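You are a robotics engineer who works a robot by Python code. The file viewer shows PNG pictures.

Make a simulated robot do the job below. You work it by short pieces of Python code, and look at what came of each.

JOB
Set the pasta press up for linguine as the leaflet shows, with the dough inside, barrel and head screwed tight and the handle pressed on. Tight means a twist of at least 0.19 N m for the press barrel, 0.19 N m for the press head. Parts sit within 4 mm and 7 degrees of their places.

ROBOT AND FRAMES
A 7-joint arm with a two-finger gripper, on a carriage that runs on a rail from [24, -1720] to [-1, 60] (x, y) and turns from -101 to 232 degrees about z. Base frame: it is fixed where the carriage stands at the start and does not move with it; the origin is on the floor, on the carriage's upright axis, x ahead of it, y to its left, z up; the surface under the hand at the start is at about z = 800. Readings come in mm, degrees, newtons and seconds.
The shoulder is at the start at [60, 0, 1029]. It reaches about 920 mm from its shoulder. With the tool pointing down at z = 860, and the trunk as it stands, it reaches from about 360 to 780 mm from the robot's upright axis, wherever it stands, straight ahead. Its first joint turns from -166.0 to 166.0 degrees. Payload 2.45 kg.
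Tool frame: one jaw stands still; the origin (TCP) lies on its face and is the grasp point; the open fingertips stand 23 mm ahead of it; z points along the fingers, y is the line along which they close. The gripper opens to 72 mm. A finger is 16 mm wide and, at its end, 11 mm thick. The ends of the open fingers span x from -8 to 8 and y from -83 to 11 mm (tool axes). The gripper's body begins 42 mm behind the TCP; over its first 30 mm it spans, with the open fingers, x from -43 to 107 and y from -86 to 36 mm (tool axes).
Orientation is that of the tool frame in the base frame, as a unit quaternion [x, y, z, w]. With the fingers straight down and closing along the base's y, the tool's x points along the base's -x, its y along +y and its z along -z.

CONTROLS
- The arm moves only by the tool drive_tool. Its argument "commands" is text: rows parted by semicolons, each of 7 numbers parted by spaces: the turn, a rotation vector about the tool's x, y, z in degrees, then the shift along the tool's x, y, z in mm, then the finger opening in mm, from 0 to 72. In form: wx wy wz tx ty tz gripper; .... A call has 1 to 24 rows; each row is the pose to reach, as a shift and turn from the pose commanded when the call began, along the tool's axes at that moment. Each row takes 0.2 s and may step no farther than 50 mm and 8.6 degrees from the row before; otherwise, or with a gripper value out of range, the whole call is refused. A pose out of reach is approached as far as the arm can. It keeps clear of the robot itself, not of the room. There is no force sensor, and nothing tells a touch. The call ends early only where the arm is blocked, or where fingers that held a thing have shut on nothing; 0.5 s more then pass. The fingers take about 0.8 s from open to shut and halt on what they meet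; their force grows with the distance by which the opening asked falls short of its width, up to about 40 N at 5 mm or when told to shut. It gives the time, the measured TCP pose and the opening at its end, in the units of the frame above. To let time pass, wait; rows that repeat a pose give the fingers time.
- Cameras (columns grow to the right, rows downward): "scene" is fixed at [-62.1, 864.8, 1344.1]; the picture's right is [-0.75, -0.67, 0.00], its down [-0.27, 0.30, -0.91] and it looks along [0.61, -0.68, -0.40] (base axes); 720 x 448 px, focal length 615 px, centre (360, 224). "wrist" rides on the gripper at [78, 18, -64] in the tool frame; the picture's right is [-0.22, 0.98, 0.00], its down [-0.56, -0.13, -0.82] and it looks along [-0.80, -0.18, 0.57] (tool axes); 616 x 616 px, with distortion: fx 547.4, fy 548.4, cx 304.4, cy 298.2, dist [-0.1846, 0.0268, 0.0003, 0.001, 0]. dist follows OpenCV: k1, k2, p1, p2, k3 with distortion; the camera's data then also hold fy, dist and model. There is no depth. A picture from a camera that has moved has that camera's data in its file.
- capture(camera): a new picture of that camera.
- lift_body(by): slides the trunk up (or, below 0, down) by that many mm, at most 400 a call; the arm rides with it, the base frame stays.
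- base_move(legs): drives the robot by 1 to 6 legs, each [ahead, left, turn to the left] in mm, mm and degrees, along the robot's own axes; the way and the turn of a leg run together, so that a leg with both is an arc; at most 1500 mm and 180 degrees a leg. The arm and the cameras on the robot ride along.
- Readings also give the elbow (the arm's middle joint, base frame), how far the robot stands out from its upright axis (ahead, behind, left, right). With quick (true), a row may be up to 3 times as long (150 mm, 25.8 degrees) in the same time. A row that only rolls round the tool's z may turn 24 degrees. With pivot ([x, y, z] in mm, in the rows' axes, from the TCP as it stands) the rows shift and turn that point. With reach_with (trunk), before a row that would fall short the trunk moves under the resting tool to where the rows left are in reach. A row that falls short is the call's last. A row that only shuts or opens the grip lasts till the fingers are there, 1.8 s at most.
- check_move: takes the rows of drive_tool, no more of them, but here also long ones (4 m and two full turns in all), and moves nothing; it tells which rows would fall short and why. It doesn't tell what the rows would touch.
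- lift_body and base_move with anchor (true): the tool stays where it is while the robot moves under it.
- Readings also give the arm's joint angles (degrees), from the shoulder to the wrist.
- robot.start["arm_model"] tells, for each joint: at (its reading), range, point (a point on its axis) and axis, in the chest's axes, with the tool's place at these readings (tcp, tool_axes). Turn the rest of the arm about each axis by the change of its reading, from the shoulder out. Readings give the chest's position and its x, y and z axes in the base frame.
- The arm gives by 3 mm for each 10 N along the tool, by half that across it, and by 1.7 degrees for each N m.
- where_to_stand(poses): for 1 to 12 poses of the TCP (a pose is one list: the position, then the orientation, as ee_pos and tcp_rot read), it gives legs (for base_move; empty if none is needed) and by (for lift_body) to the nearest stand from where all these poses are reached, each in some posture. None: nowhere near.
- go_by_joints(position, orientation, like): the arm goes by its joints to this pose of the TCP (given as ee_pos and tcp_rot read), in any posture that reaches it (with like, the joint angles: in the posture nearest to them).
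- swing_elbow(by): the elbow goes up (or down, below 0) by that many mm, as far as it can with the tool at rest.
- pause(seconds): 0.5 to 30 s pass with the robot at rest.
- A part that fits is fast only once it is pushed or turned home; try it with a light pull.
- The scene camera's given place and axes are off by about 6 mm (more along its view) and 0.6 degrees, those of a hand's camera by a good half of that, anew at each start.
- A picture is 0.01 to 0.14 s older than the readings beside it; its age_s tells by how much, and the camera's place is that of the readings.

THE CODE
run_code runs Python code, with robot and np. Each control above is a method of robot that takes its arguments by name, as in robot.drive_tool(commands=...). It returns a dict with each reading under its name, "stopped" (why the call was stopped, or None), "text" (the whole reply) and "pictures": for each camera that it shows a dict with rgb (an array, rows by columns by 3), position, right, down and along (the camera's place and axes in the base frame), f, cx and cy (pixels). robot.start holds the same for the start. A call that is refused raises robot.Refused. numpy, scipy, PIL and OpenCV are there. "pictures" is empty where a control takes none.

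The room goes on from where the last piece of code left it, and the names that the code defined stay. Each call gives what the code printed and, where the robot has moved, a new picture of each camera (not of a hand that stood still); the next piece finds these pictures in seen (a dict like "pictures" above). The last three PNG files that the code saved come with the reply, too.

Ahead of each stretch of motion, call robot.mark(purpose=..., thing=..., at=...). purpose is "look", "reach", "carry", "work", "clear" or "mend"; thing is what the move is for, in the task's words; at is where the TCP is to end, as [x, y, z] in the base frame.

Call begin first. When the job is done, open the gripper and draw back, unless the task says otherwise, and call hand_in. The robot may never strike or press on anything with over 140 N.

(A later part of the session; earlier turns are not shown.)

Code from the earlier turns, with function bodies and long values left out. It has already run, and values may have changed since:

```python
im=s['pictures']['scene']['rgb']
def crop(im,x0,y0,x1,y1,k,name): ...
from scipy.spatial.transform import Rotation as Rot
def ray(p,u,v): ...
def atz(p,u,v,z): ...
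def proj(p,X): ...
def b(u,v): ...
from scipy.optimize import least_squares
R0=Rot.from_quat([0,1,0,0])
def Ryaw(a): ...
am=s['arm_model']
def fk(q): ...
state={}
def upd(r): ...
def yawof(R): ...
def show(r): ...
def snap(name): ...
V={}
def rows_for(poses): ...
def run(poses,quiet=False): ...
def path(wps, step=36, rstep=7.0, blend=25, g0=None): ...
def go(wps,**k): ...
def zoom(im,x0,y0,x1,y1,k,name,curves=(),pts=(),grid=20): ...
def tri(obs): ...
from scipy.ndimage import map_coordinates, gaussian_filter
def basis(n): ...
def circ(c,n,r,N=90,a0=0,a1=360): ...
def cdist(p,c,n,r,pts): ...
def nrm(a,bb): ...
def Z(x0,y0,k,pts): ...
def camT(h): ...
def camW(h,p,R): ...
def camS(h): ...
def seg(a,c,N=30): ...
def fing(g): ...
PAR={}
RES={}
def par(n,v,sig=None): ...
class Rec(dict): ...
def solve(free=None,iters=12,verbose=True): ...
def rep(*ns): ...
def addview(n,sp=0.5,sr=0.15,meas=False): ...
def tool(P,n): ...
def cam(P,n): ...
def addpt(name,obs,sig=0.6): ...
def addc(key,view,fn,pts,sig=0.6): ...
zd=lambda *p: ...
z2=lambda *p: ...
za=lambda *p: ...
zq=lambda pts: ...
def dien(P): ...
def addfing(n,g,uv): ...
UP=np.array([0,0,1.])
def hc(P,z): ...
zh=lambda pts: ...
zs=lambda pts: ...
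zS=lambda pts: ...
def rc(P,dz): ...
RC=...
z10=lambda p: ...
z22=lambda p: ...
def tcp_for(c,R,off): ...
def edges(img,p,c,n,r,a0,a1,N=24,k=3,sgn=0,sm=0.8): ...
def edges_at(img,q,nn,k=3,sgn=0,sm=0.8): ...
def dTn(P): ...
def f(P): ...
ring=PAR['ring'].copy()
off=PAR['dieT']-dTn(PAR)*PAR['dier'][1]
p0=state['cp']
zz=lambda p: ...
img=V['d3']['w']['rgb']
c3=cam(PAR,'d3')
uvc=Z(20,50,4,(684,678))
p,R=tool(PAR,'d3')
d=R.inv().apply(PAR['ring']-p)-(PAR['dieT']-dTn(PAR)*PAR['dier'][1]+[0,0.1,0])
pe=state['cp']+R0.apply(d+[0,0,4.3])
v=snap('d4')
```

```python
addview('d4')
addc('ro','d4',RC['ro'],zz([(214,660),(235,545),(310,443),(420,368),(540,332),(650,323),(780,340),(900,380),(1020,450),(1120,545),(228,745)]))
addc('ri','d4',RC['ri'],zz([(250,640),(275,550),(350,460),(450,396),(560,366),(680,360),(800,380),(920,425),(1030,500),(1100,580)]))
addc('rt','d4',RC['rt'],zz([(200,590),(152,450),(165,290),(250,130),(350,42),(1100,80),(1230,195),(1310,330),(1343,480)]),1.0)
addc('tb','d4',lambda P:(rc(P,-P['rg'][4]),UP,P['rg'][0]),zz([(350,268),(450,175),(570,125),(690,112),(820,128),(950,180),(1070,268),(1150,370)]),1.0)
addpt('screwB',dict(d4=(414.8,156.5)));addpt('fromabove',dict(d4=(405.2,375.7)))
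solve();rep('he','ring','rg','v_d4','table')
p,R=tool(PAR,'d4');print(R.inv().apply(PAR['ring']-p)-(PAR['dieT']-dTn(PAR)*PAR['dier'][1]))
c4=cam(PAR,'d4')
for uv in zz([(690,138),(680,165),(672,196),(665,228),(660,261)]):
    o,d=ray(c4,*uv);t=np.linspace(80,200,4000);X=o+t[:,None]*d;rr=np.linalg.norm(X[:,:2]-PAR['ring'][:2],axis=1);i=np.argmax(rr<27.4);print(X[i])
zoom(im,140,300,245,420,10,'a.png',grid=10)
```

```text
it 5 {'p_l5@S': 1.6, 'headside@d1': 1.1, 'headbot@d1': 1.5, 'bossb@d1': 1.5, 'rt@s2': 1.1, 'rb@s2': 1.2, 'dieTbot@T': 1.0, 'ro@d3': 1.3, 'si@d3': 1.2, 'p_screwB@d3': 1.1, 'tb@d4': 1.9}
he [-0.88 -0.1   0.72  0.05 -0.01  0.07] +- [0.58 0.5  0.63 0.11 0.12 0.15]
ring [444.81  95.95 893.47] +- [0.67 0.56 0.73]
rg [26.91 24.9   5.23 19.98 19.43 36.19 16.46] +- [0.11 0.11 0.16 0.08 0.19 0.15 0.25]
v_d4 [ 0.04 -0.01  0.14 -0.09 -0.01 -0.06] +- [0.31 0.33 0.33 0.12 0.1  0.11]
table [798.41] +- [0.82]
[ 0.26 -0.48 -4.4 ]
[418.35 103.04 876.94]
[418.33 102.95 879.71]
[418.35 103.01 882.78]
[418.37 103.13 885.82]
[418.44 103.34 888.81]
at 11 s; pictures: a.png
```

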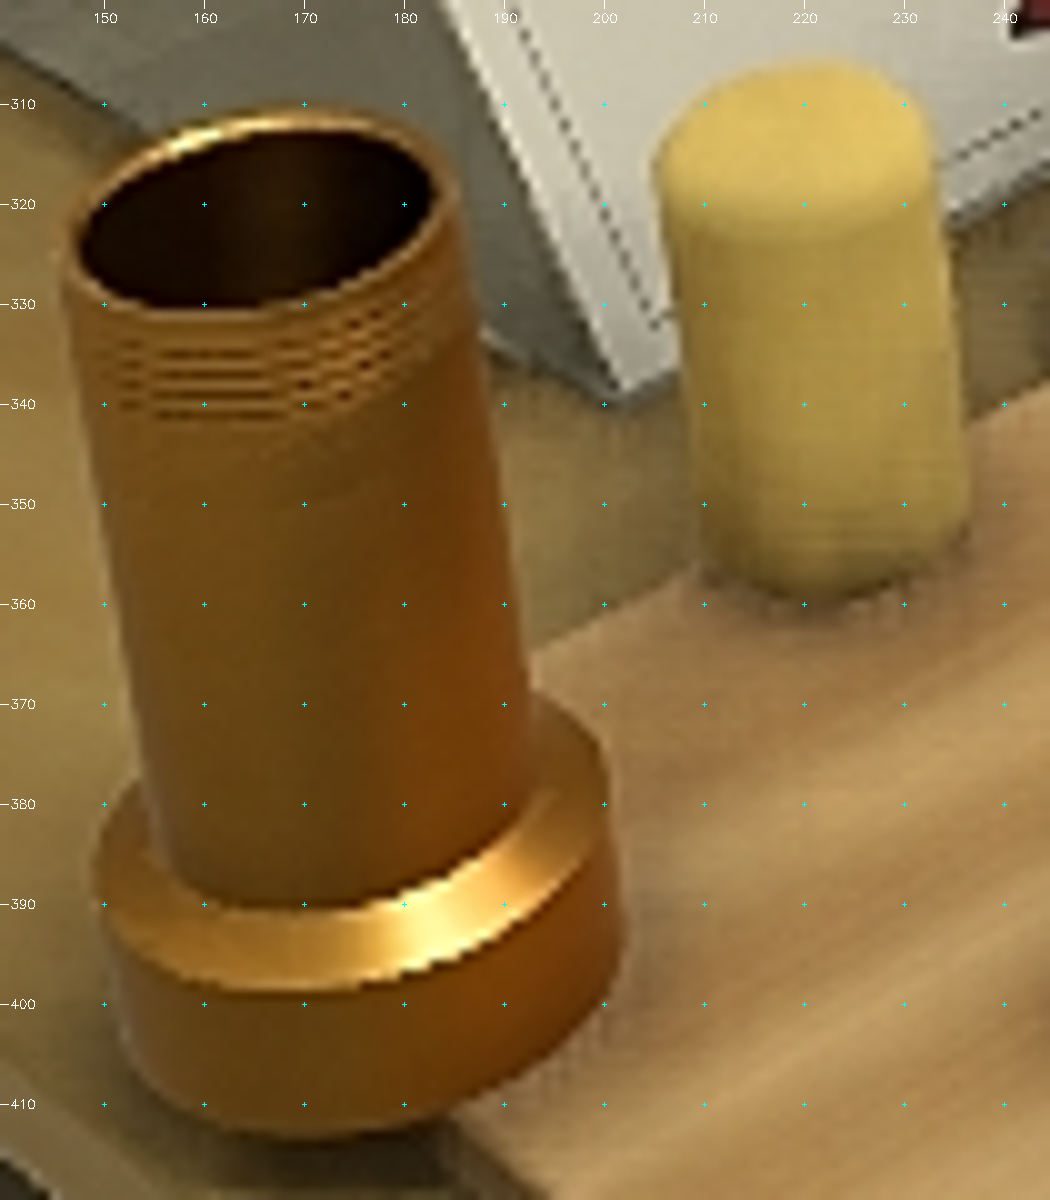

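```python
zb=lambda p:Z(140,300,10,p)
par('board',[12],1.0)
RES['boardz']=lambda P:[(P['p_boardfar'][2]-P['table'][0]-P['board'][0])/0.5]
par('bar',[545,540]);par('bg',[24.5,21.5,120,31.5,26,34],[3,3,20,3,5,6]) # Ro,Ri,H,collar R,collar h,cone top
def bc(P,z): return np.r_[P['bar'],P['table'][0]+P['board'][0]+z]
BC=dict(to=lambda P:(bc(P,P['bg'][2]),UP,P['bg'][0]),ti=lambda P:(bc(P,P['bg'][2]),UP,P['bg'][1]),c0=lambda P:(bc(P,0),UP,P['bg'][3]),c1=lambda P:(bc(P,P['bg'][4]),UP,P['bg'][3]),c2=lambda P:(bc(P,P['bg'][5]),UP,P['bg'][0]))
addc('bti','S',BC['ti'],zb([(78,250),(110,198),(190,152),(300,128),(390,142),(434,190),(405,243),(320,289),(210,311),(120,297)]))
addc('bto','S',BC['to'],zb([(59,258),(95,186),(190,131),(300,109),(400,124),(456,185)]))
addc('bc0','S',BC['c0'],zb([(125,1055),(190,1115),(310,1140),(440,1115),(550,1055),(615,980)]))
addc('bc1','S',BC['c1'],zb([(120,795),(91,880),(130,950),(210,985),(300,992),(410,975),(510,930),(585,865),(610,785),(575,715)]))
addc('bc2','S',BC['c2'],zb([(175,875),(230,905),(310,912),(400,893),(480,850)]))
par('dough',[582,442]);par('dg',[19,75],[3,20])
def gc(P,z): return np.r_[P['dough'],P['table'][0]+P['board'][0]+z]
def sil(p,c,n,r,pts):  # distance of rays from a cylinder's surface, in px
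    out=[]
    for uv in pts:
        o,d=ray(p,*uv);m=np.cross(d,n);m/=np.linalg.norm(m);out.append((abs((c-o)@m)-r)*p['f']/np.linalg.norm(c-o))
    return np.array(out)
def adds(key,view,fn,pts,sig=0.6):
    pts=np.array(pts,float);sg=sig*max(1,np.sqrt(len(pts)/10));RES[key+'@'+view]=lambda P:sil(cam(P,view),*fn(P),pts)/sg
adds('bsil','S',BC['c2'],zb([(82,430),(110,620),(135,760),(478,320),(505,500),(527,640)]))
adds('gsil','S',lambda P:(gc(P,40),UP,P['dg'][0]),zb([(660,210),(680,350),(695,500),(938,170),(955,320),(970,470)]))
addc('gtop','S',lambda P:(gc(P,P['dg'][1]-0.7),UP,P['dg'][0]-3),zb([(730,80),(810,61),(880,72)]),1)
addc('gbot','S',lambda P:(gc(P,0.7),UP,P['dg'][0]-3),zb([(750,588),(810,598),(890,580)]),1)
solve();rep('bar','bg','board','dough','dg','table')
CH=np.array([-1.2,56.9,1028.2])
def ik(p,R,q0):
    def f(q):
        a,M=fk(q);return np.r_[a+CH-p,np.degrees((Rot.from_matrix(M)*R.inv()).as_rotvec())*5,(q-q0)*0.01]
    lo,hi=np.array(am['range']).T;lo=lo.copy();hi=hi.copy();lo[6]=-400;hi[6]=400
    o=least_squares(f,np.array(q0,float),bounds=(lo,hi));return o.x,np.abs(o.fun[:6]).max()
q=np.array(state['r']['joint angles'])
for y in(0,60,120,150,170):
    print(y,ik(tcp_for([545,540,925],Ryaw(y),[0,-24.5,0]),Ryaw(y),q+[0,0,0,0,0,0,-y]),ik(tcp_for([445,96,990],Ryaw(y),[0,-24.5,0]),Ryaw(y),q+[0,0,0,0,0,0,-y]))
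```

```text
it 11 {'p_l5@S': 1.7, 'headside@d1': 1.1, 'headbot@d1': 1.5, 'bossb@d1': 1.5, 'rt@s2': 1.1, 'rb@s2': 1.2, 'dieTbot@T': 1.0, 'ro@d3': 1.3, 'si@d3': 1.2, 'p_screwB@d3': 1.1, 'tb@d4': 1.9, 'gtop@S': 1.6}
bar [545.11 544.66] +- [2.   1.36]
bg [ 24.13  20.63 115.59  32.41  22.86  28.83] +- [0.27 0.32 0.72 0.34 0.63 0.78]
board [11.7] +- [0.93]
dough [576.69 446.88] +- [2.23 1.52]
dg [19.25 87.15] +- [0.38 1.41]
table [798.45] +- [0.81]
0 (array([-44.27,  64.48,   5.9 ,  43.41, -30.55,  85.9 ,  23.56]), np.float64(0.006225599516369584)) (array([  1.57,  18.26,  13.04, 123.96, -18.14,  44.66,   4.36]), np.float64(0.0004976728567825582))
60 (array([-43.85,  59.24,   7.16,  55.02, -28.8 ,  78.06, -31.82]), np.float64(0.004062666520781022)) (array([  3.05,  15.77,  12.88, 128.04, -16.87,  42.66, -57.02]), np.float64(0.0004982192961051624))
120 (array([-41.75,  56.05,   7.8 ,  62.07, -27.75,  73.4 , -90.92]), np.float64(0.003168631058201754)) (array([   6.28,   15.44,   12.17,  128.51,  -16.4 ,   42.42, -121.16]), np.float64(0.0005942755259026599))
150 (array([ -40.64,   56.05,    7.82,   62.06,  -27.77,   73.41, -122.01]), np.float64(0.0031156743524434205)) (array([   7.48,   16.35,   11.97,  127.02,  -16.73,   43.12, -152.73]), np.float64(0.0006411287125966495))
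170 (array([ -40.11,   56.69,    7.71,   60.65,  -27.99,   74.34, -143.13]), np.float64(0.0032199083940440687)) (array([   7.86,   17.2 ,   11.93,  125.62,  -17.11,   43.79, -173.26]), np.float64(0.0006355885899242952))
at 11 s; pictures: none, as the robot has not moved
```

```python
p0=state['cp'].copy()
robot.mark(purpose='clear',thing='linguine die',at=list(p0+[0,3,15]))
run([(p0+[0,-0.2,-0.8],R0,48),(p0+[0,0,-0.8],R0,54),(p0+[0,2,2],R0,58),(p0+[0,3,15],R0,62)])
RB=Ryaw(155);btop=bc(PAR,PAR['bg'][2])
pg=tcp_for(btop,RB,[0,-24.2,-12])
robot.mark(purpose='reach',thing='press barrel',at=list(pg))
go([(p0+[5,30,55],Ryaw(8),66),([510,420,995],Ryaw(105),72)],step=40,rstep=8.2,blend=30)
v=snap('b1')
zoom(v['s']['rgb'],400,215,480,290,12,'a.png',curves=[proj(cam(PAR,'S'),circ(rc(PAR,9),UP,23,40))])
```

```text
t 12.3 pos [447.5, 122.0, 934.2] yaw -0.11 grip 61.8 stopped None q [-0.4, 25.0, 11.3, 126.8, -18.8, 33.5, 11.2]
   err vs cmd [ 0.93 -1.01  1.15] [-0.11 -0.11 -0.11] chest [-1.0, 56.9, 1028.2]
t 15.8 pos [509.9, 419.9, 996.4] yaw 104.95 grip 72.0 stopped None q [-17.8, 43.6, 35.8, 83.4, -47.4, 72.8, -66.2]
   err vs cmd [-0.1 -0.1  1.4] [-0.09  0.07 -0.05] chest [-1.2, 56.9, 1027.7]
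at 16 s; pictures: scene, wrist, a.png
```

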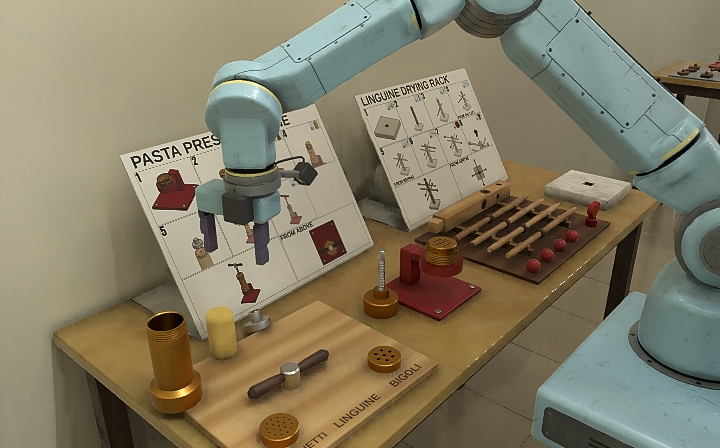

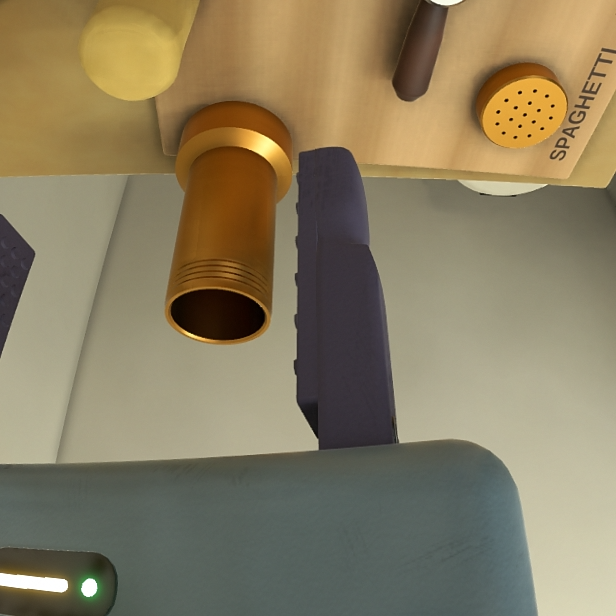

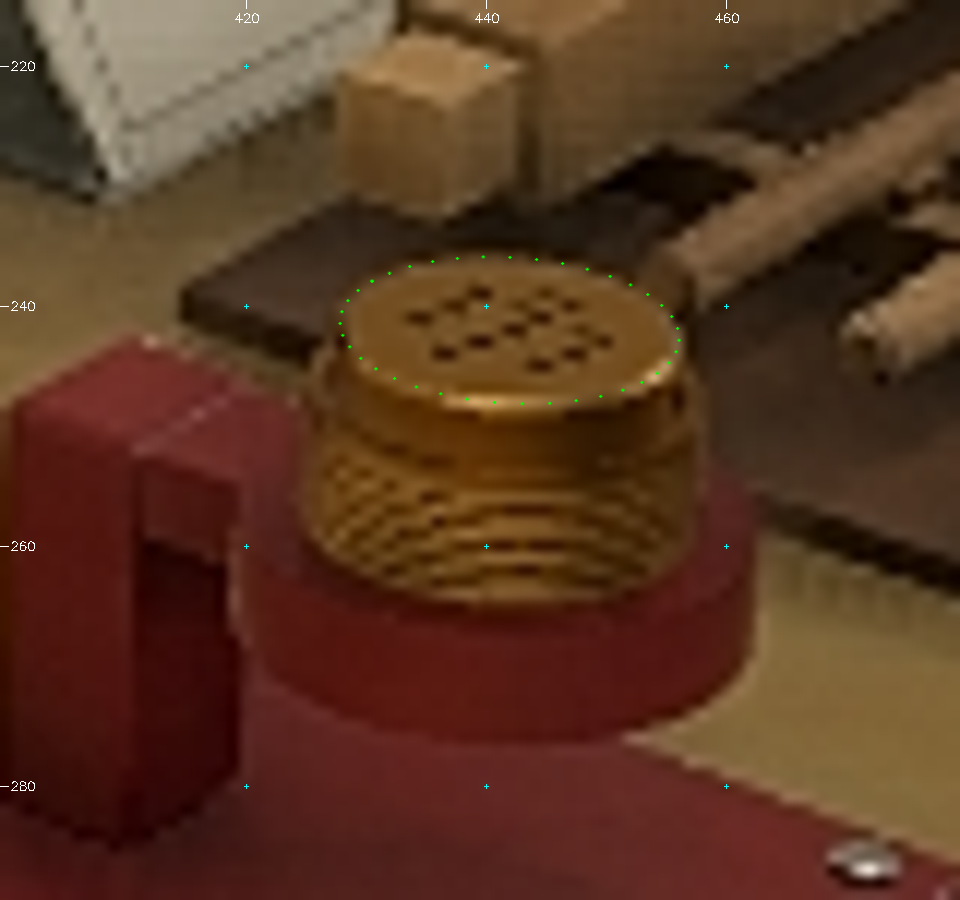

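```python
addview('b1');c1=cam(PAR,'b1');img=V['b1']['w']['rgb']
zoom(img,150,90,310,360,5,'a.png',curves=[proj(c1,circ(*BC[k](PAR),50)) for k in BC])
zoom(img,60,0,220,130,7,'b.png',curves=[proj(c1,circ(gc(PAR,PAR['dg'][1]-4),UP,PAR['dg'][0],50))])
zoom(img,380,0,616,190,6,'c.png')
```

```text
at 16 s; pictures: a.png, b.png, c.png
```

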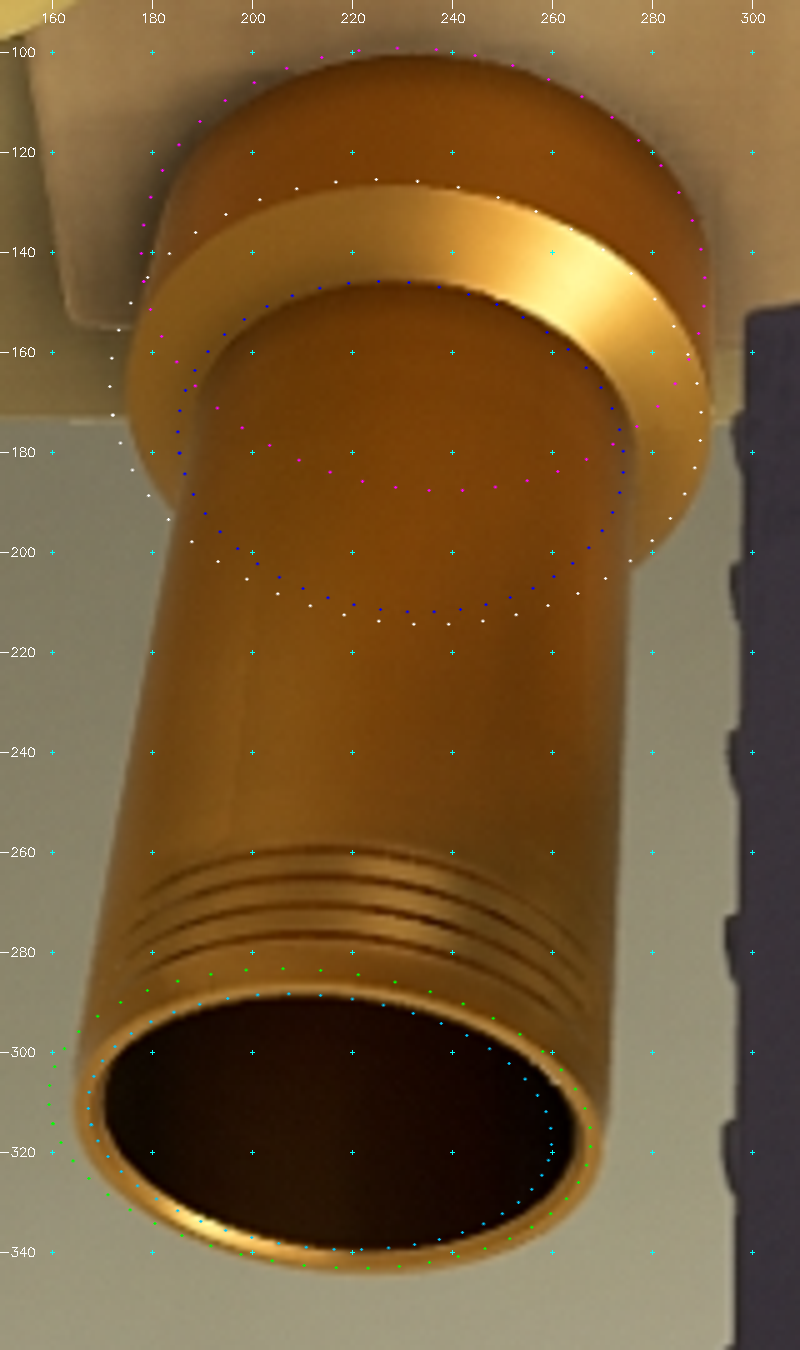

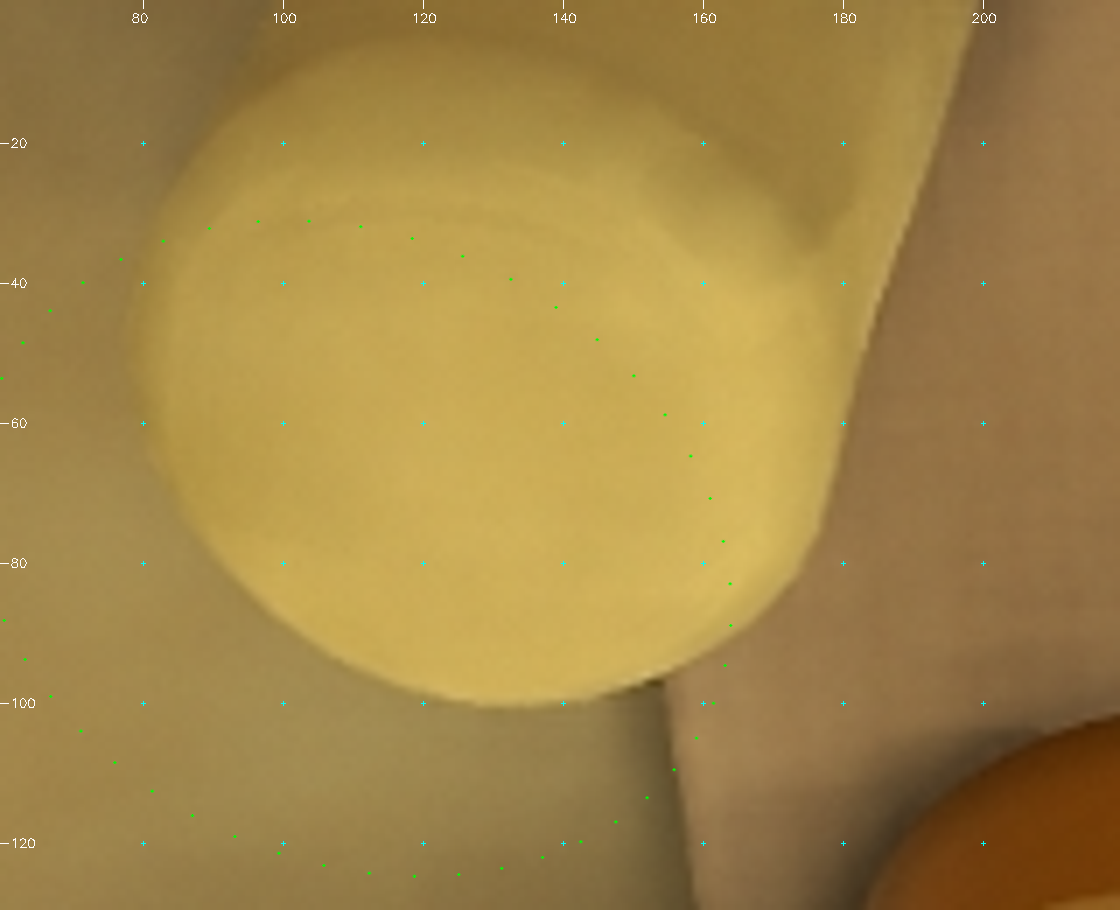

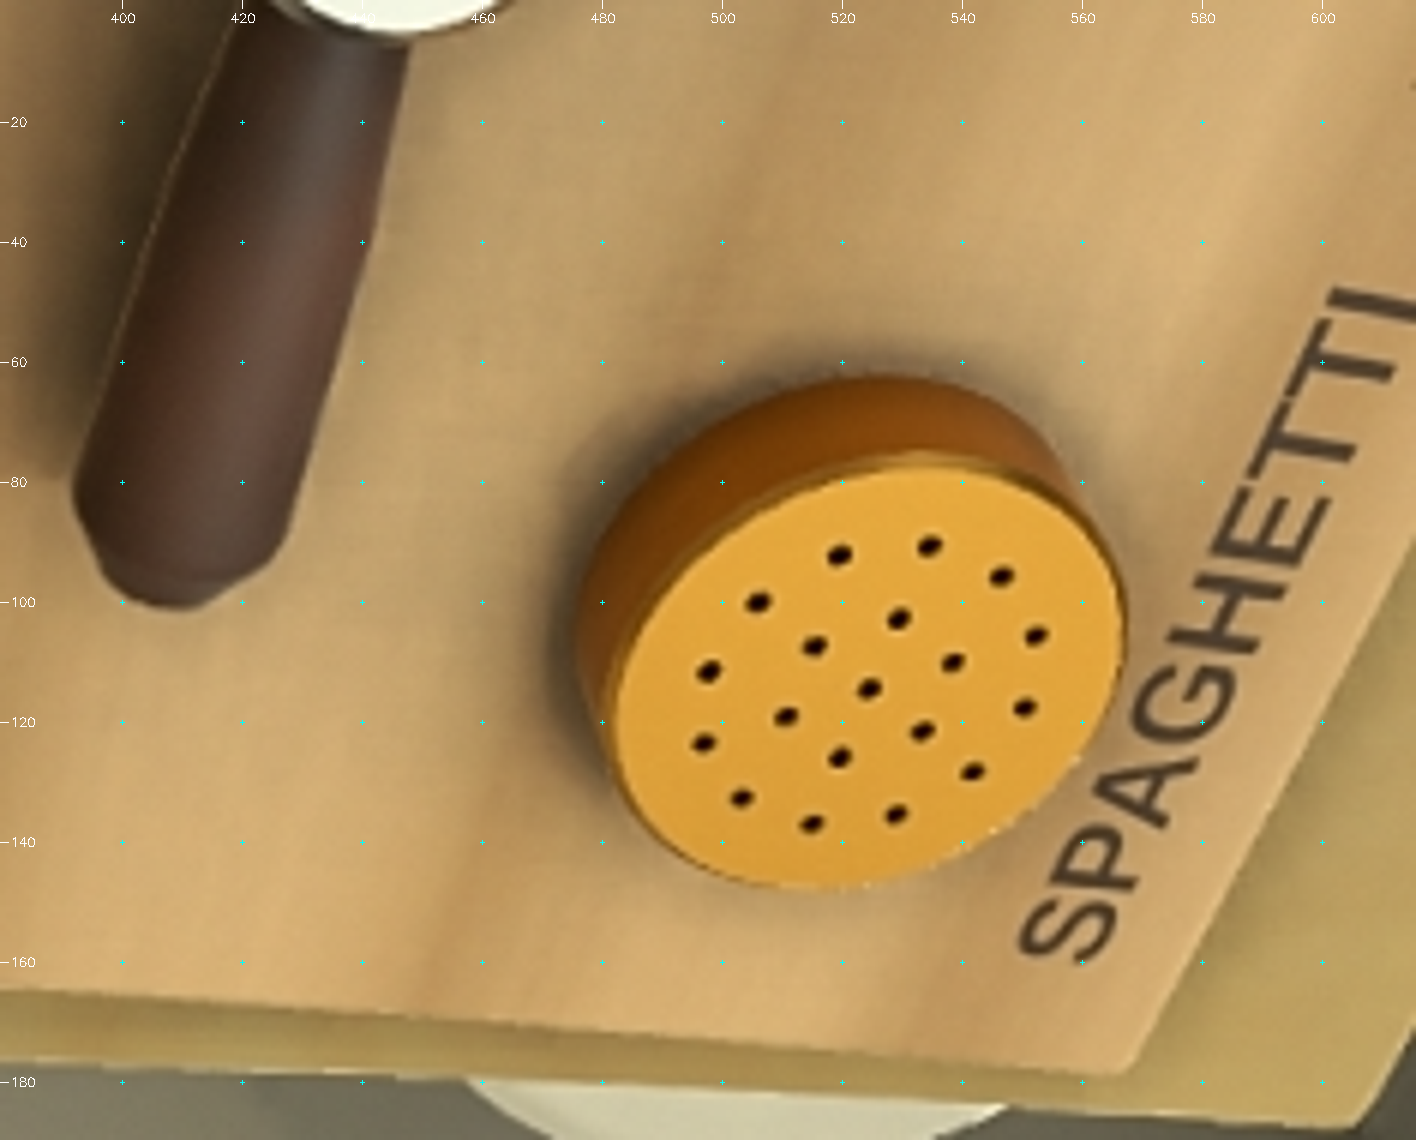

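```python
q=lambda p:Z(150,90,5,p)
addc('bti','b1',BC['ti'],q([(104,1100),(125,1050),(200,1010),(310,993),(420,1009),(510,1050),(565,1105),(574,1150),(545,1200),(470,1237),(370,1248),(270,1233),(180,1195),(120,1145)]))
addc('bc0','b1',BC['c0'],q([(200,140),(290,78),(410,55),(540,74),(640,138),(695,210)]),0.8)
addc('bc1','b1',BC['c1'],q([(160,490),(128,390),(155,295),(250,215),(380,185),(510,202),(620,260),(695,355),(710,440),(680,525)]))
addc('bc2','b1',BC['c2'],q([(215,360),(290,300),(390,282),(500,302),(590,360),(630,420)]))
adds('bsil','b1',BC['c2'],q([(170,540),(140,700),(111,850),(632,600),(625,750),(619,880)]))
q=lambda p:Z(60,0,7,p)
PAR['dg'][1]=75
adds('gsil','b1',lambda P:(gc(P,40),UP,P['dg'][0]),q([(965,50),(920,190),(875,320),(215,130)]),1.0)
addc('gtop','b1',lambda P:(gc(P,P['dg'][1]-2.5),UP,P['dg'][0]-1),q([(205,545),(300,640),(420,695),(520,706),(640,686),(740,630)]),1.5)
q=lambda p:Z(380,0,6,p);q2=lambda p:Z(235,335,9,p)
addpt('sp0',dict(b1=q((869,688)),S=q2((398,817))),0.4)
RES['sp0z']=lambda P:[(P['p_sp0'][2]-P['table'][0]-P['board'][0]-P['dier'][1])/0.2]
addc('sptop','b1',lambda P:(P['p_sp0'],UP,P['dier'][0]-P['dier'][2]),q([(616,720),(660,610),(760,518),(860,473),(950,466),(1050,498),(1118,610),(1100,715),(1010,815),(900,872),(790,885),(680,850)]))
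solve();rep('he','sc','bar','bg','board','dough','dg','table','ring','v_b1')
btop=bc(PAR,PAR['bg'][2]);pa=tcp_for(btop,RB,[0,-32,42])
go([(pa+[-4,-22,16],Ryaw(148),72),(pa,RB,68)],step=30,rstep=8.2,blend=15)
v=snap('b2');addview('b2');c1=cam(PAR,'b2')
zoom(v['w']['rgb'],40,0,340,260,4.5,'a.png',curves=[proj(c1,circ(*BC[k](PAR),50)) for k in BC])
```

```text
it 11 {'p_l5@S': 1.8, 'headside@d1': 1.1, 'headbot@d1': 1.5, 'bossb@d1': 1.5, 'rt@s2': 1.1, 'rb@s2': 1.2, 'dieTbot@T': 1.0, 'ro@d3': 1.3, 'si@d3': 1.2, 'p_screwB@d3': 1.1, 'tb@d4': 1.9}
he [-0.49 -0.11  0.42  0.03 -0.01 -0.02] +- [0.46 0.44 0.49 0.09 0.11 0.14]
sc [-1.87 -3.95 -1.27  0.4   0.01  0.22] +- [2.38 2.2  1.92 0.1  0.12 0.15]
bar [543.31 545.02] +- [0.7  0.87]
bg [ 24.12  20.8  115.27  32.08  22.93  28.6 ] +- [0.14 0.13 0.42 0.16 0.32 0.39]
board [11.73] +- [0.62]
dough [574.03 447.94] +- [0.68 0.73]
dg [19.01 70.5 ] +- [0.22 0.75]
table [798.84] +- [0.75]
ring [444.44  96.16 893.88] +- [0.58 0.51 0.65]
v_b1 [ 0.16 -0.06  0.27  0.06  0.08 -0.02] +- [0.47 0.47 0.44 0.13 0.1  0.13]
t 17.9 pos [530.5, 515.5, 966.8] yaw 155.18 grip 68.0 stopped None q [-27.2, 57.4, 39.0, 61.6, -58.6, 84.7, -116.6]
   err vs cmd [ 0.71 -0.52 -1.05] [-0.11  0.02  0.18] chest [-1.2, 57.0, 1027.7]
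at 18 s; pictures: scene, wrist, a.png
```

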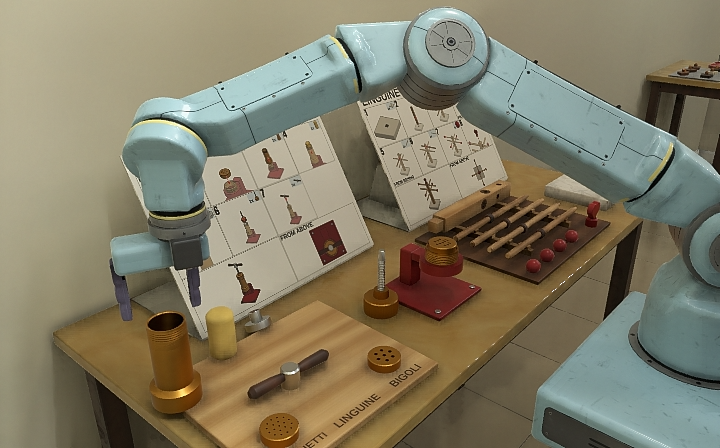

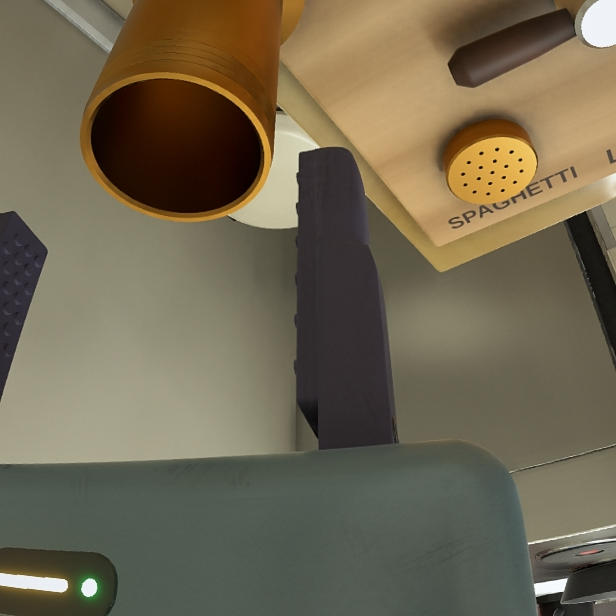

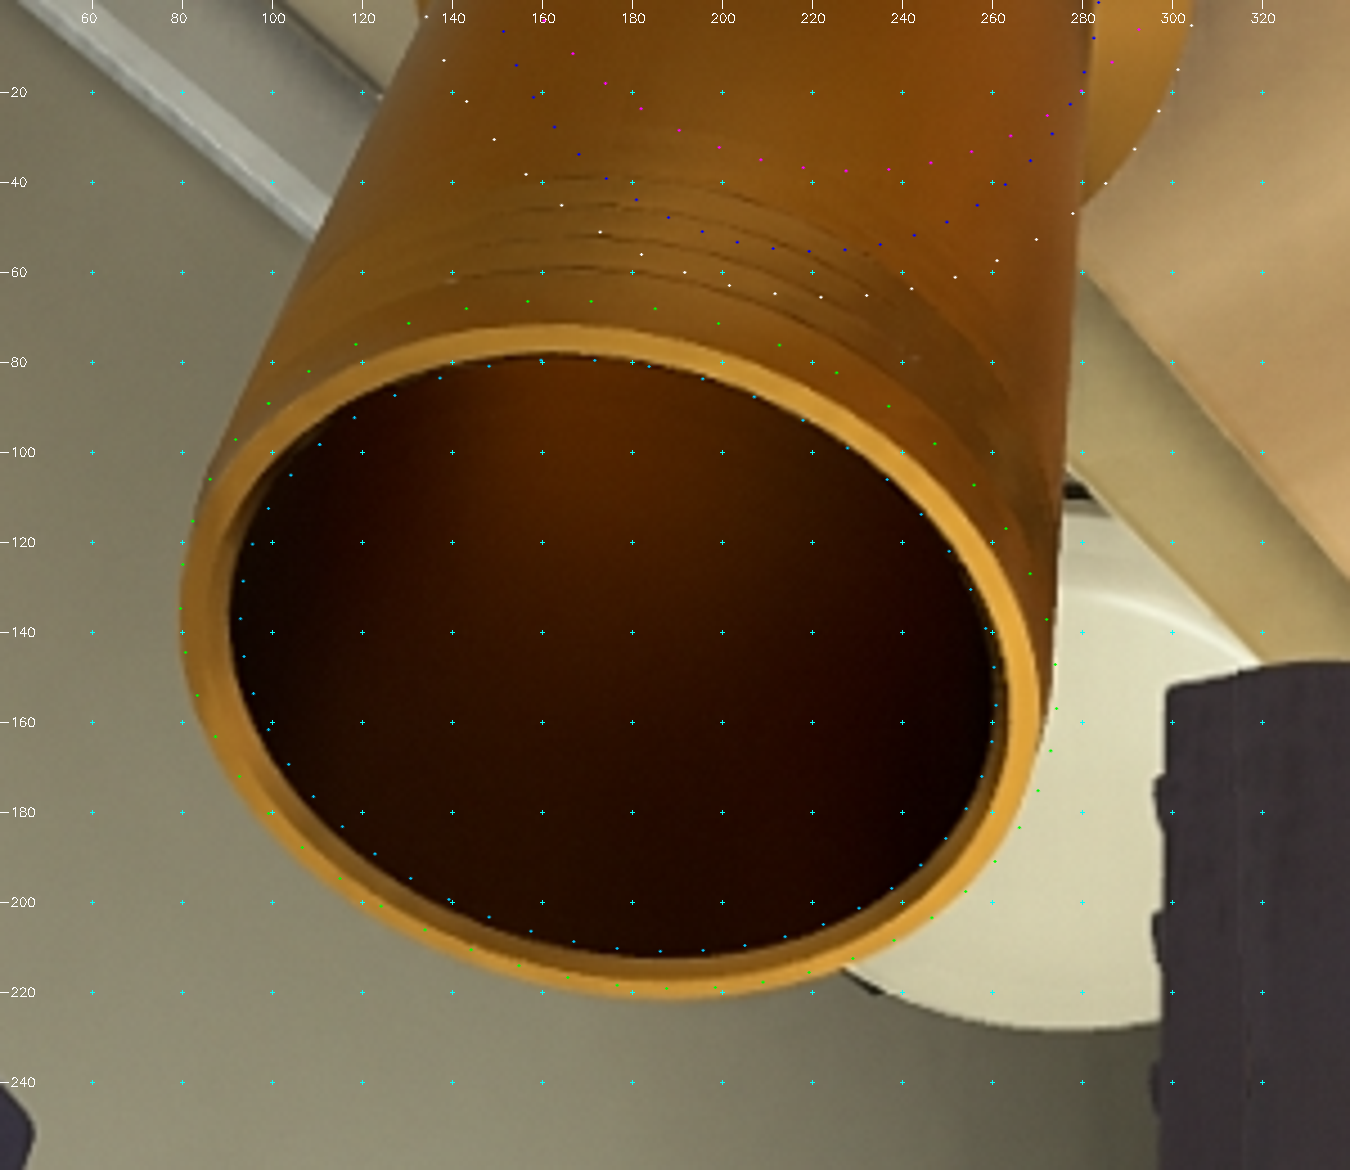

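```python
q=lambda p:Z(40,0,4.5,p)
par('brim',[23.5,21.6],0.6)
BC['ro']=lambda P:(bc(P,P['bg'][2]),UP,P['brim'][0]);BC['ri']=lambda P:(bc(P,P['bg'][2]),UP,P['brim'][1])
addc('bro','b2',BC['ro'],q([(182,640),(215,485),(300,386),(420,337),(550,324),(690,343),(820,393),(940,485),(1020,610),(1040,730),(1005,860),(910,947),(790,990),(660,999),(520,975),(390,915),(280,830),(210,730)]))
addc('bri','b2',BC['ri'],q([(232,560),(290,442),(400,377),(550,352),(690,370),(820,425),(930,515),(995,630),(1007,740),(970,855),(880,932),(760,973),(640,978),(510,950),(390,892)]))
adds('bsil','b2',BC['c2'],q([(400,68),(340,190),(270,335),(1086,120),(1075,300),(1066,450)]))
for k in('bti@b1','bti@S'):
    RES[k]=(lambda P,f=RES[k]:f(P)/2)
def blob(img,uv,r=3):
    u,v_=np.round(uv).astype(int)
    for _ in range(2):
        a=img[v_-r:v_+r+1,u-r:u+r+1].astype(float).sum(2);w_=np.clip(np.percentile(a,75)-a-25,0,None);yy,xx=np.mgrid[-r:r+1,-r:r+1]
        c=np.array([u+(w_*xx).sum()/w_.sum(),v_+(w_*yy).sum()/w_.sum()]);u,v_=np.round(c).astype(int)
    return c
uv=proj(c1,PAR['p_sp0'])[0];ub=blob(V['b2']['w']['rgb'],uv);print(uv,ub);addpt('sp0',dict(b2=ub),0.4)
solve();rep('he','bar','bg','brim','board','table','ring','v_b2')
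p,R=tool(PAR,'b2');rel=R.inv().apply(bc(PAR,PAR['bg'][2])-p);print(rel)
bt=state['cp']+RB.apply(rel)
pb=tcp_for(bt,RB,[0,-28.5,-10]);pc=tcp_for(bt,RB,[0,-23.9,-10])
robot.mark(purpose='reach',thing='press barrel',at=list(pc))
run(path([(pb,RB,58)],step=18)+[((pb+pc)/2,RB,53),(pc,RB,49),(pc,RB,42)])
v=snap('b3');addview('b3');c1=cam(PAR,'b3')
zoom(v['w']['rgb'],0,0,380,480,2.7,'a.png',curves=[proj(c1,circ(*BC[k](PAR),50)) for k in('ro','ri','c1','c2')])
```

```text
[493.33 170.42] [492.02 172.06]
it 11 {'p_l5@S': 1.7, 'headside@d1': 1.1, 'headbot@d1': 1.5, 'bossb@d1': 1.5, 'rt@s2': 1.1, 'rb@s2': 1.2, 'dieTbot@T': 1.0, 'ro@d3': 1.3, 'si@d3': 1.2, 'p_screwB@d3': 1.1, 'tb@d4': 1.9, 'bro@b2': 1.7, 'bri@b2': 1.6}
he [-0.4   0.04  0.37  0.06 -0.02 -0.04] +- [0.43 0.43 0.47 0.08 0.1  0.13]
bar [543.16 545.36] +- [0.47 0.6 ]
bg [ 24.17  20.81 115.46  32.07  23.03  28.78] +- [0.11 0.19 0.41 0.14 0.32 0.37]
brim [23.78 22.11] +- [0.13 0.12]
board [11.8] +- [0.6]
table [798.89] +- [0.68]
ring [444.39  96.26 893.93] +- [0.56 0.49 0.62]
v_b2 [ 0.11 -0.33 -0.17  0.04 -0.05  0.06] +- [0.43 0.43 0.39 0.12 0.1  0.12]
[ -0.75 -32.53  41.22]
t 20.2 pos [532.8, 524.3, 917.4] yaw 155.18 grip 47.6 stopped None q [-27.7, 62.4, 39.5, 60.8, -60.6, 81.1, -113.8]
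   err vs cmd [0.04 0.14 0.78] [-0.2   0.16  0.18] chest [0.1, 57.6, 1027.4]
at 20 s; pictures: scene, wrist, a.png
```

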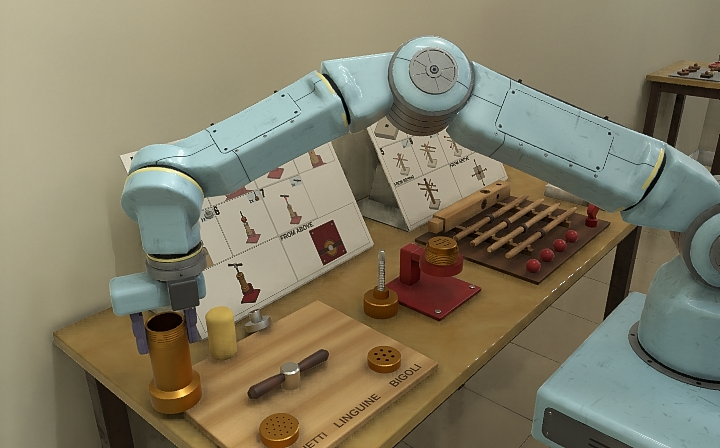

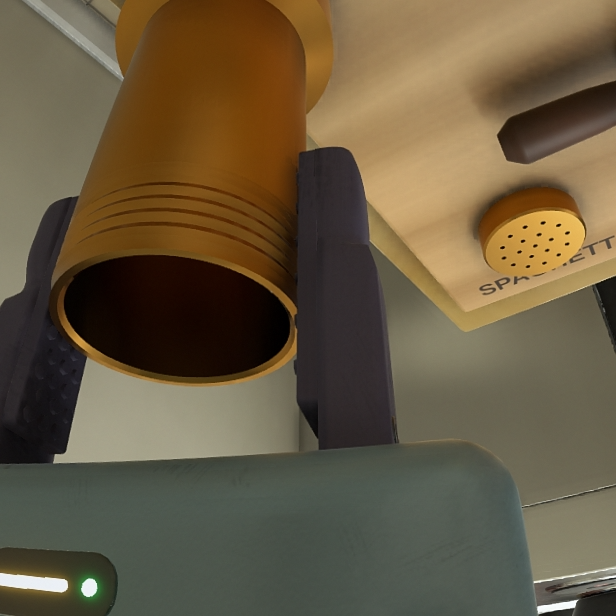

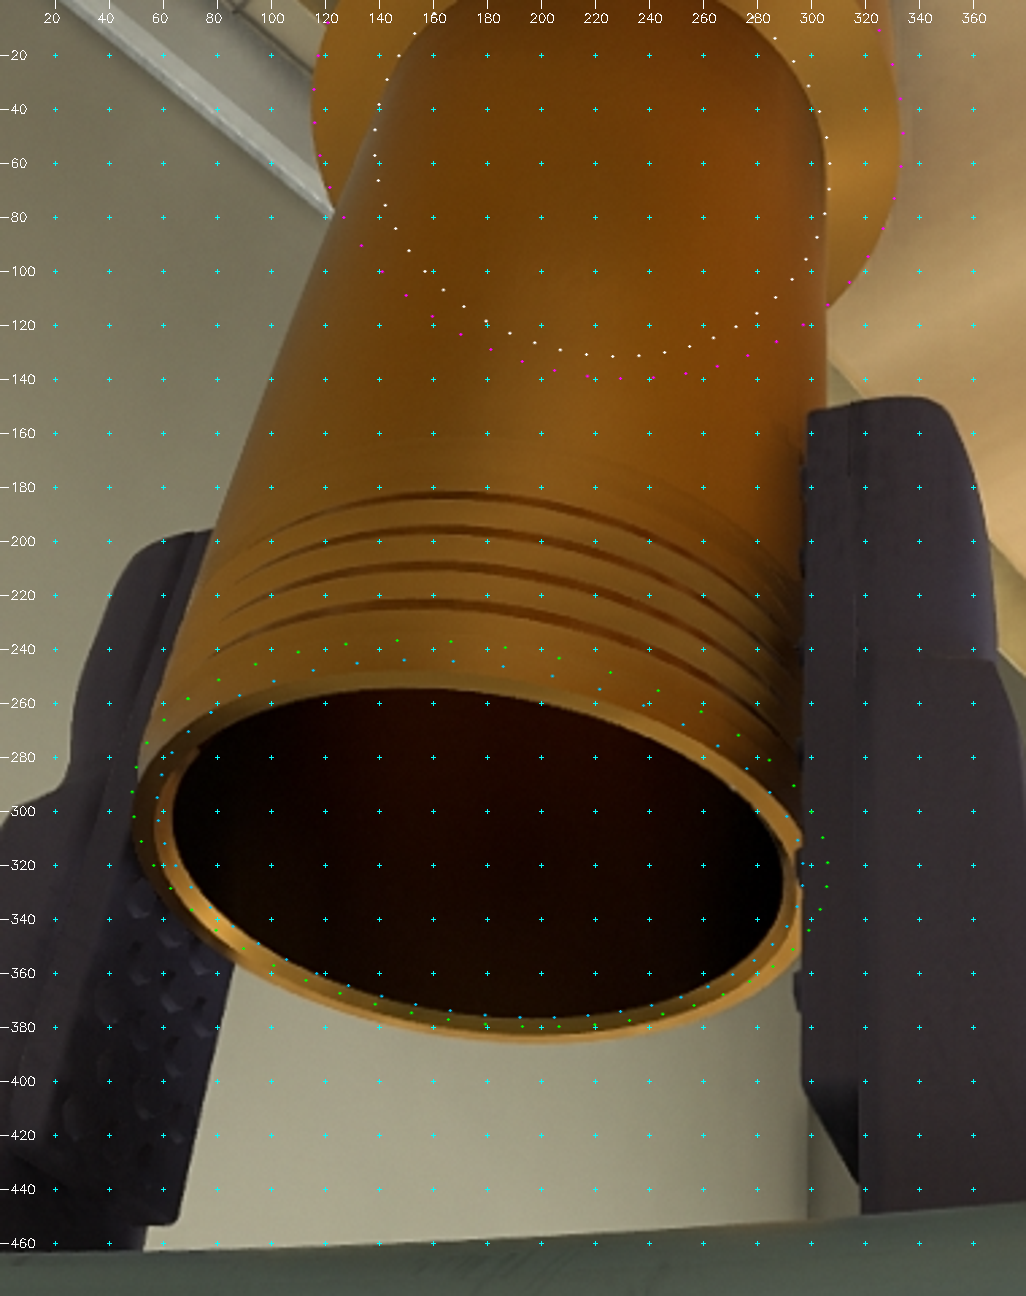

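```python
q=lambda p:Z(0,0,2.7,p)
def mkT(name,c0):
    par(name,c0);par(name+'n',[0,0],3)
    return lambda P,dz,r:(P[name]+nrm(*P[name+'n'])*dz,nrm(*P[name+'n']),r)
bT=mkT('bT',[0,-24,-11])
addc('bTro','T',lambda P:bT(P,0,P['brim'][0]),q([(132,815),(150,760),(220,706),(320,678),(420,671),(540,685),(660,727),(760,793),(770,980),(680,1026),(550,1044),(420,1032),(300,996),(190,925),(145,868)]))
addc('bTri','T',lambda P:bT(P,0,P['brim'][1]),q([(154,820),(185,752),(260,711),(340,692),(420,688),(540,703),(660,745),(750,803)]))
addc('bTc1','T',lambda P:bT(P,P['bg'][2]-P['bg'][4],P['bg'][3]),q([(325,20),(311,100),(322,180),(885,30),(900,130),(888,225),(845,292)]))
addc('bTc2','T',lambda P:bT(P,P['bg'][2]-P['bg'][5],P['bg'][0]),q([(420,32),(455,5),(735,10),(790,62),(818,118)]),1)
adds('bTs','T',lambda P:bT(P,50,P['bg'][0]),q([(320,248),(270,380),(222,510),(826,330),(826,390)]))
uv=proj(c1,PAR['p_sp0'])[0];ub=blob(V['b3']['w']['rgb'],(534.5,245));print(uv,ub);addpt('sp0',dict(b3=ub),0.4)
def f(P):
    p,R=tool(P,'b3');return (p+R.apply(bT(P,P['bg'][2],0)[0])-bc(P,0))/[0.5,0.5,0.4]
RES['bar_same']=f
solve();rep('he','bT','bTn','bg','brim','v_b3','v_b2','ring')
ct=cam(PAR,'T')
zoom(V['b3']['w']['rgb'],0,0,380,420,3,'a.png',curves=[proj(ct,circ(*a,50)) for a in (bT(PAR,0,PAR['brim'][0]),bT(PAR,0,PAR['brim'][1]),bT(PAR,PAR['bg'][2]-PAR['bg'][4],PAR['bg'][3]),bT(PAR,PAR['bg'][2]-PAR['bg'][5],PAR['bg'][0]))])
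```

```text
[535.28 243.73] [534.8  245.41]
it 11 {'p_l5@S': 1.7, 'headside@d1': 1.1, 'headbot@d1': 1.5, 'bossb@d1': 1.5, 'bosst@d1': 1.0, 'rt@s2': 1.1, 'rb@s2': 1.2, 'dieTbot@T': 1.1, 'ro@d3': 1.3, 'si@d3': 1.2, 'p_screwB@d3': 1.1, 'tb@d4': 1.8, 'bro@b2': 1.8, 'bri@b2': 1.7, 'bTro@T': 1.2, 'bTc1@T': 2.1}
he [-0.54 -0.09  0.48  0.03 -0.   -0.05] +- [0.41 0.42 0.46 0.08 0.09 0.13]
bT [ -0.27 -24.1  -10.49] +- [0.44 0.35 0.45]
bTn [0.36 0.21] +- [0.13 0.1 ]
bg [ 23.98  20.78 115.61  32.12  23.01  28.45] +- [0.1  0.19 0.38 0.11 0.31 0.34]
brim [23.52 21.99] +- [0.11 0.1 ]
v_b3 [ 0.09 -0.21 -0.4  -0.04 -0.01  0.05] +- [0.41 0.39 0.35 0.14 0.12 0.12]
v_b2 [-0.03 -0.09 -0.3   0.04 -0.03  0.1 ] +- [0.38 0.37 0.35 0.12 0.09 0.12]
ring [444.45  96.24 893.86] +- [0.56 0.49 0.62]
at 20 s; pictures: a.png
```

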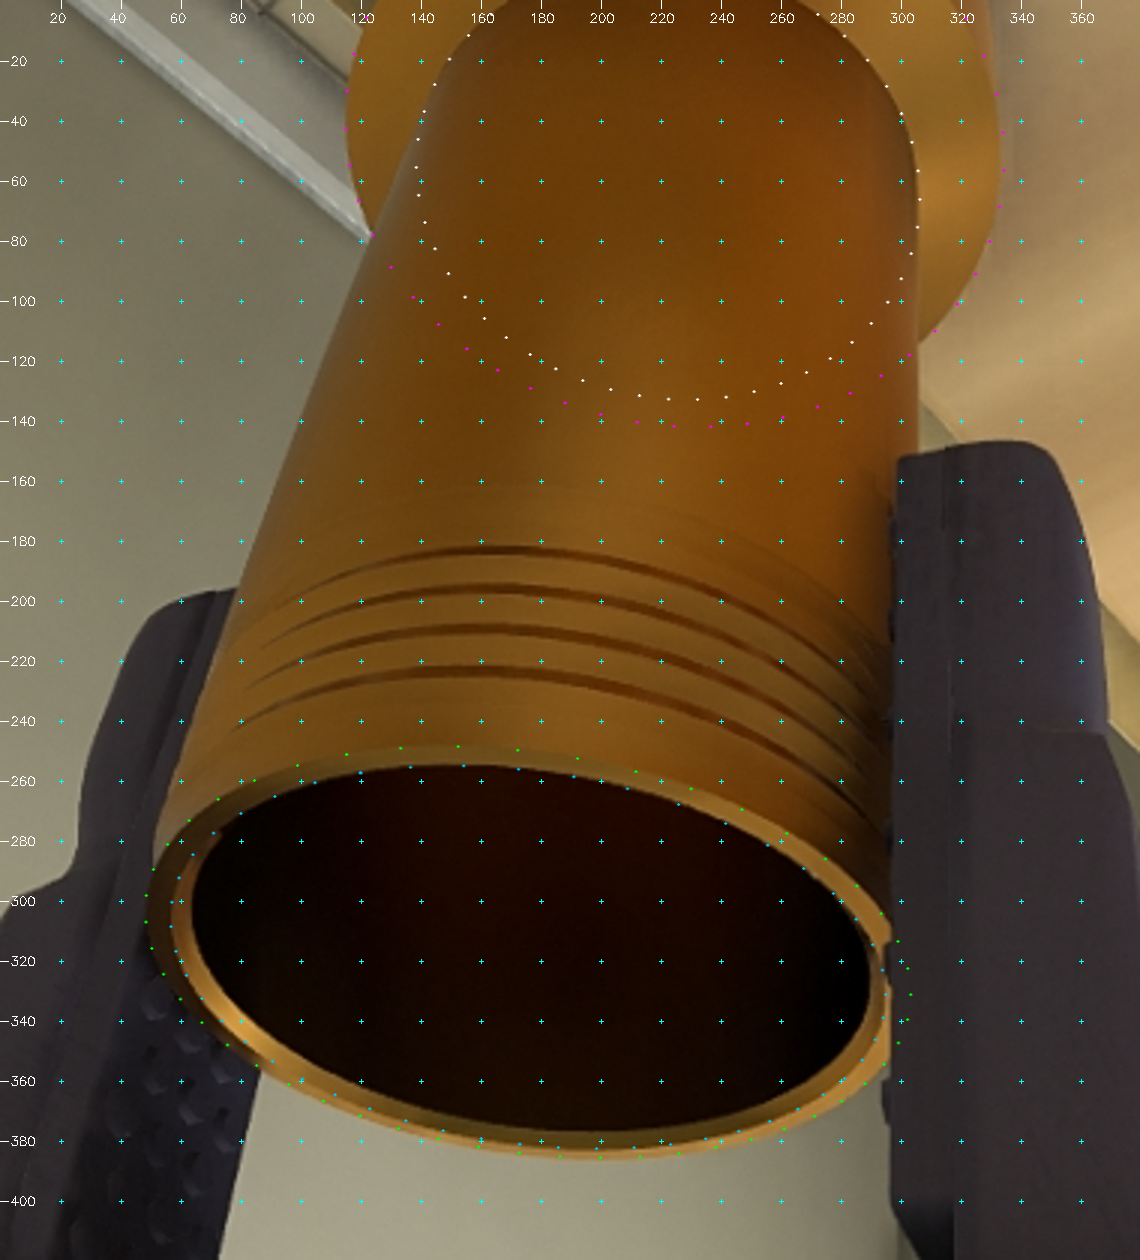

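```python
offB=bT(PAR,PAR['bg'][2],0)[0];print(offB)
ring=PAR['ring'].copy()
ph=tcp_for(np.r_[ring[:2],912],RB,offB)
p0=state['cp'].copy()
ps=path([(p0+[-8,-4,75],RB,42),([455,340,1040],RB,42),(ph+[0,25,26],RB,42),(ph,RB,42)],step=36,blend=45)
print(robot.check_move(commands=rows_for(ps))['text'])
robot.mark(purpose='carry',thing='press barrel',at=list(ph-[0,0,28]))
run(ps)
v=snap('b4');addview('b4');c1=cam(PAR,'b4');ct=cam(PAR,'T');cs=cam(PAR,'S')
def bcircs(P): return (bT(P,0,P['brim'][0]),bT(P,0,P['brim'][1]),bT(P,P['bg'][2]-P['bg'][4],P['bg'][3]),bT(P,P['bg'][2]-P['bg'][5],P['bg'][0]),bT(P,P['bg'][2],P['bg'][3]))
zoom(v['w']['rgb'],0,0,380,420,3,'a.png',curves=[proj(ct,circ(*a,50)) for a in bcircs(PAR)[:4]])
p,R=tool(PAR,'b4')
zoom(v['s']['rgb'],395,150,490,285,9,'b.png',curves=[proj(cs,p+R.apply(circ(*a,30))) for a in bcircs(PAR)]+[proj(cs,circ(*RC['rt'](PAR),30))])
```

```text
[  0.45 -23.68 105.12]
every row is in reach
t 24.0 pos [434.4, 75.3, 1017.4] yaw 155.04 grip 47.0 stopped None q [43.3, 21.0, 56.1, 125.0, -38.9, 53.2, -140.3]
   err vs cmd [0.36 0.33 0.28] [-0.14 -0.09  0.04] chest [-1.1, 58.0, 1028.9]
at 24 s; pictures: scene, wrist, a.png, b.png
```

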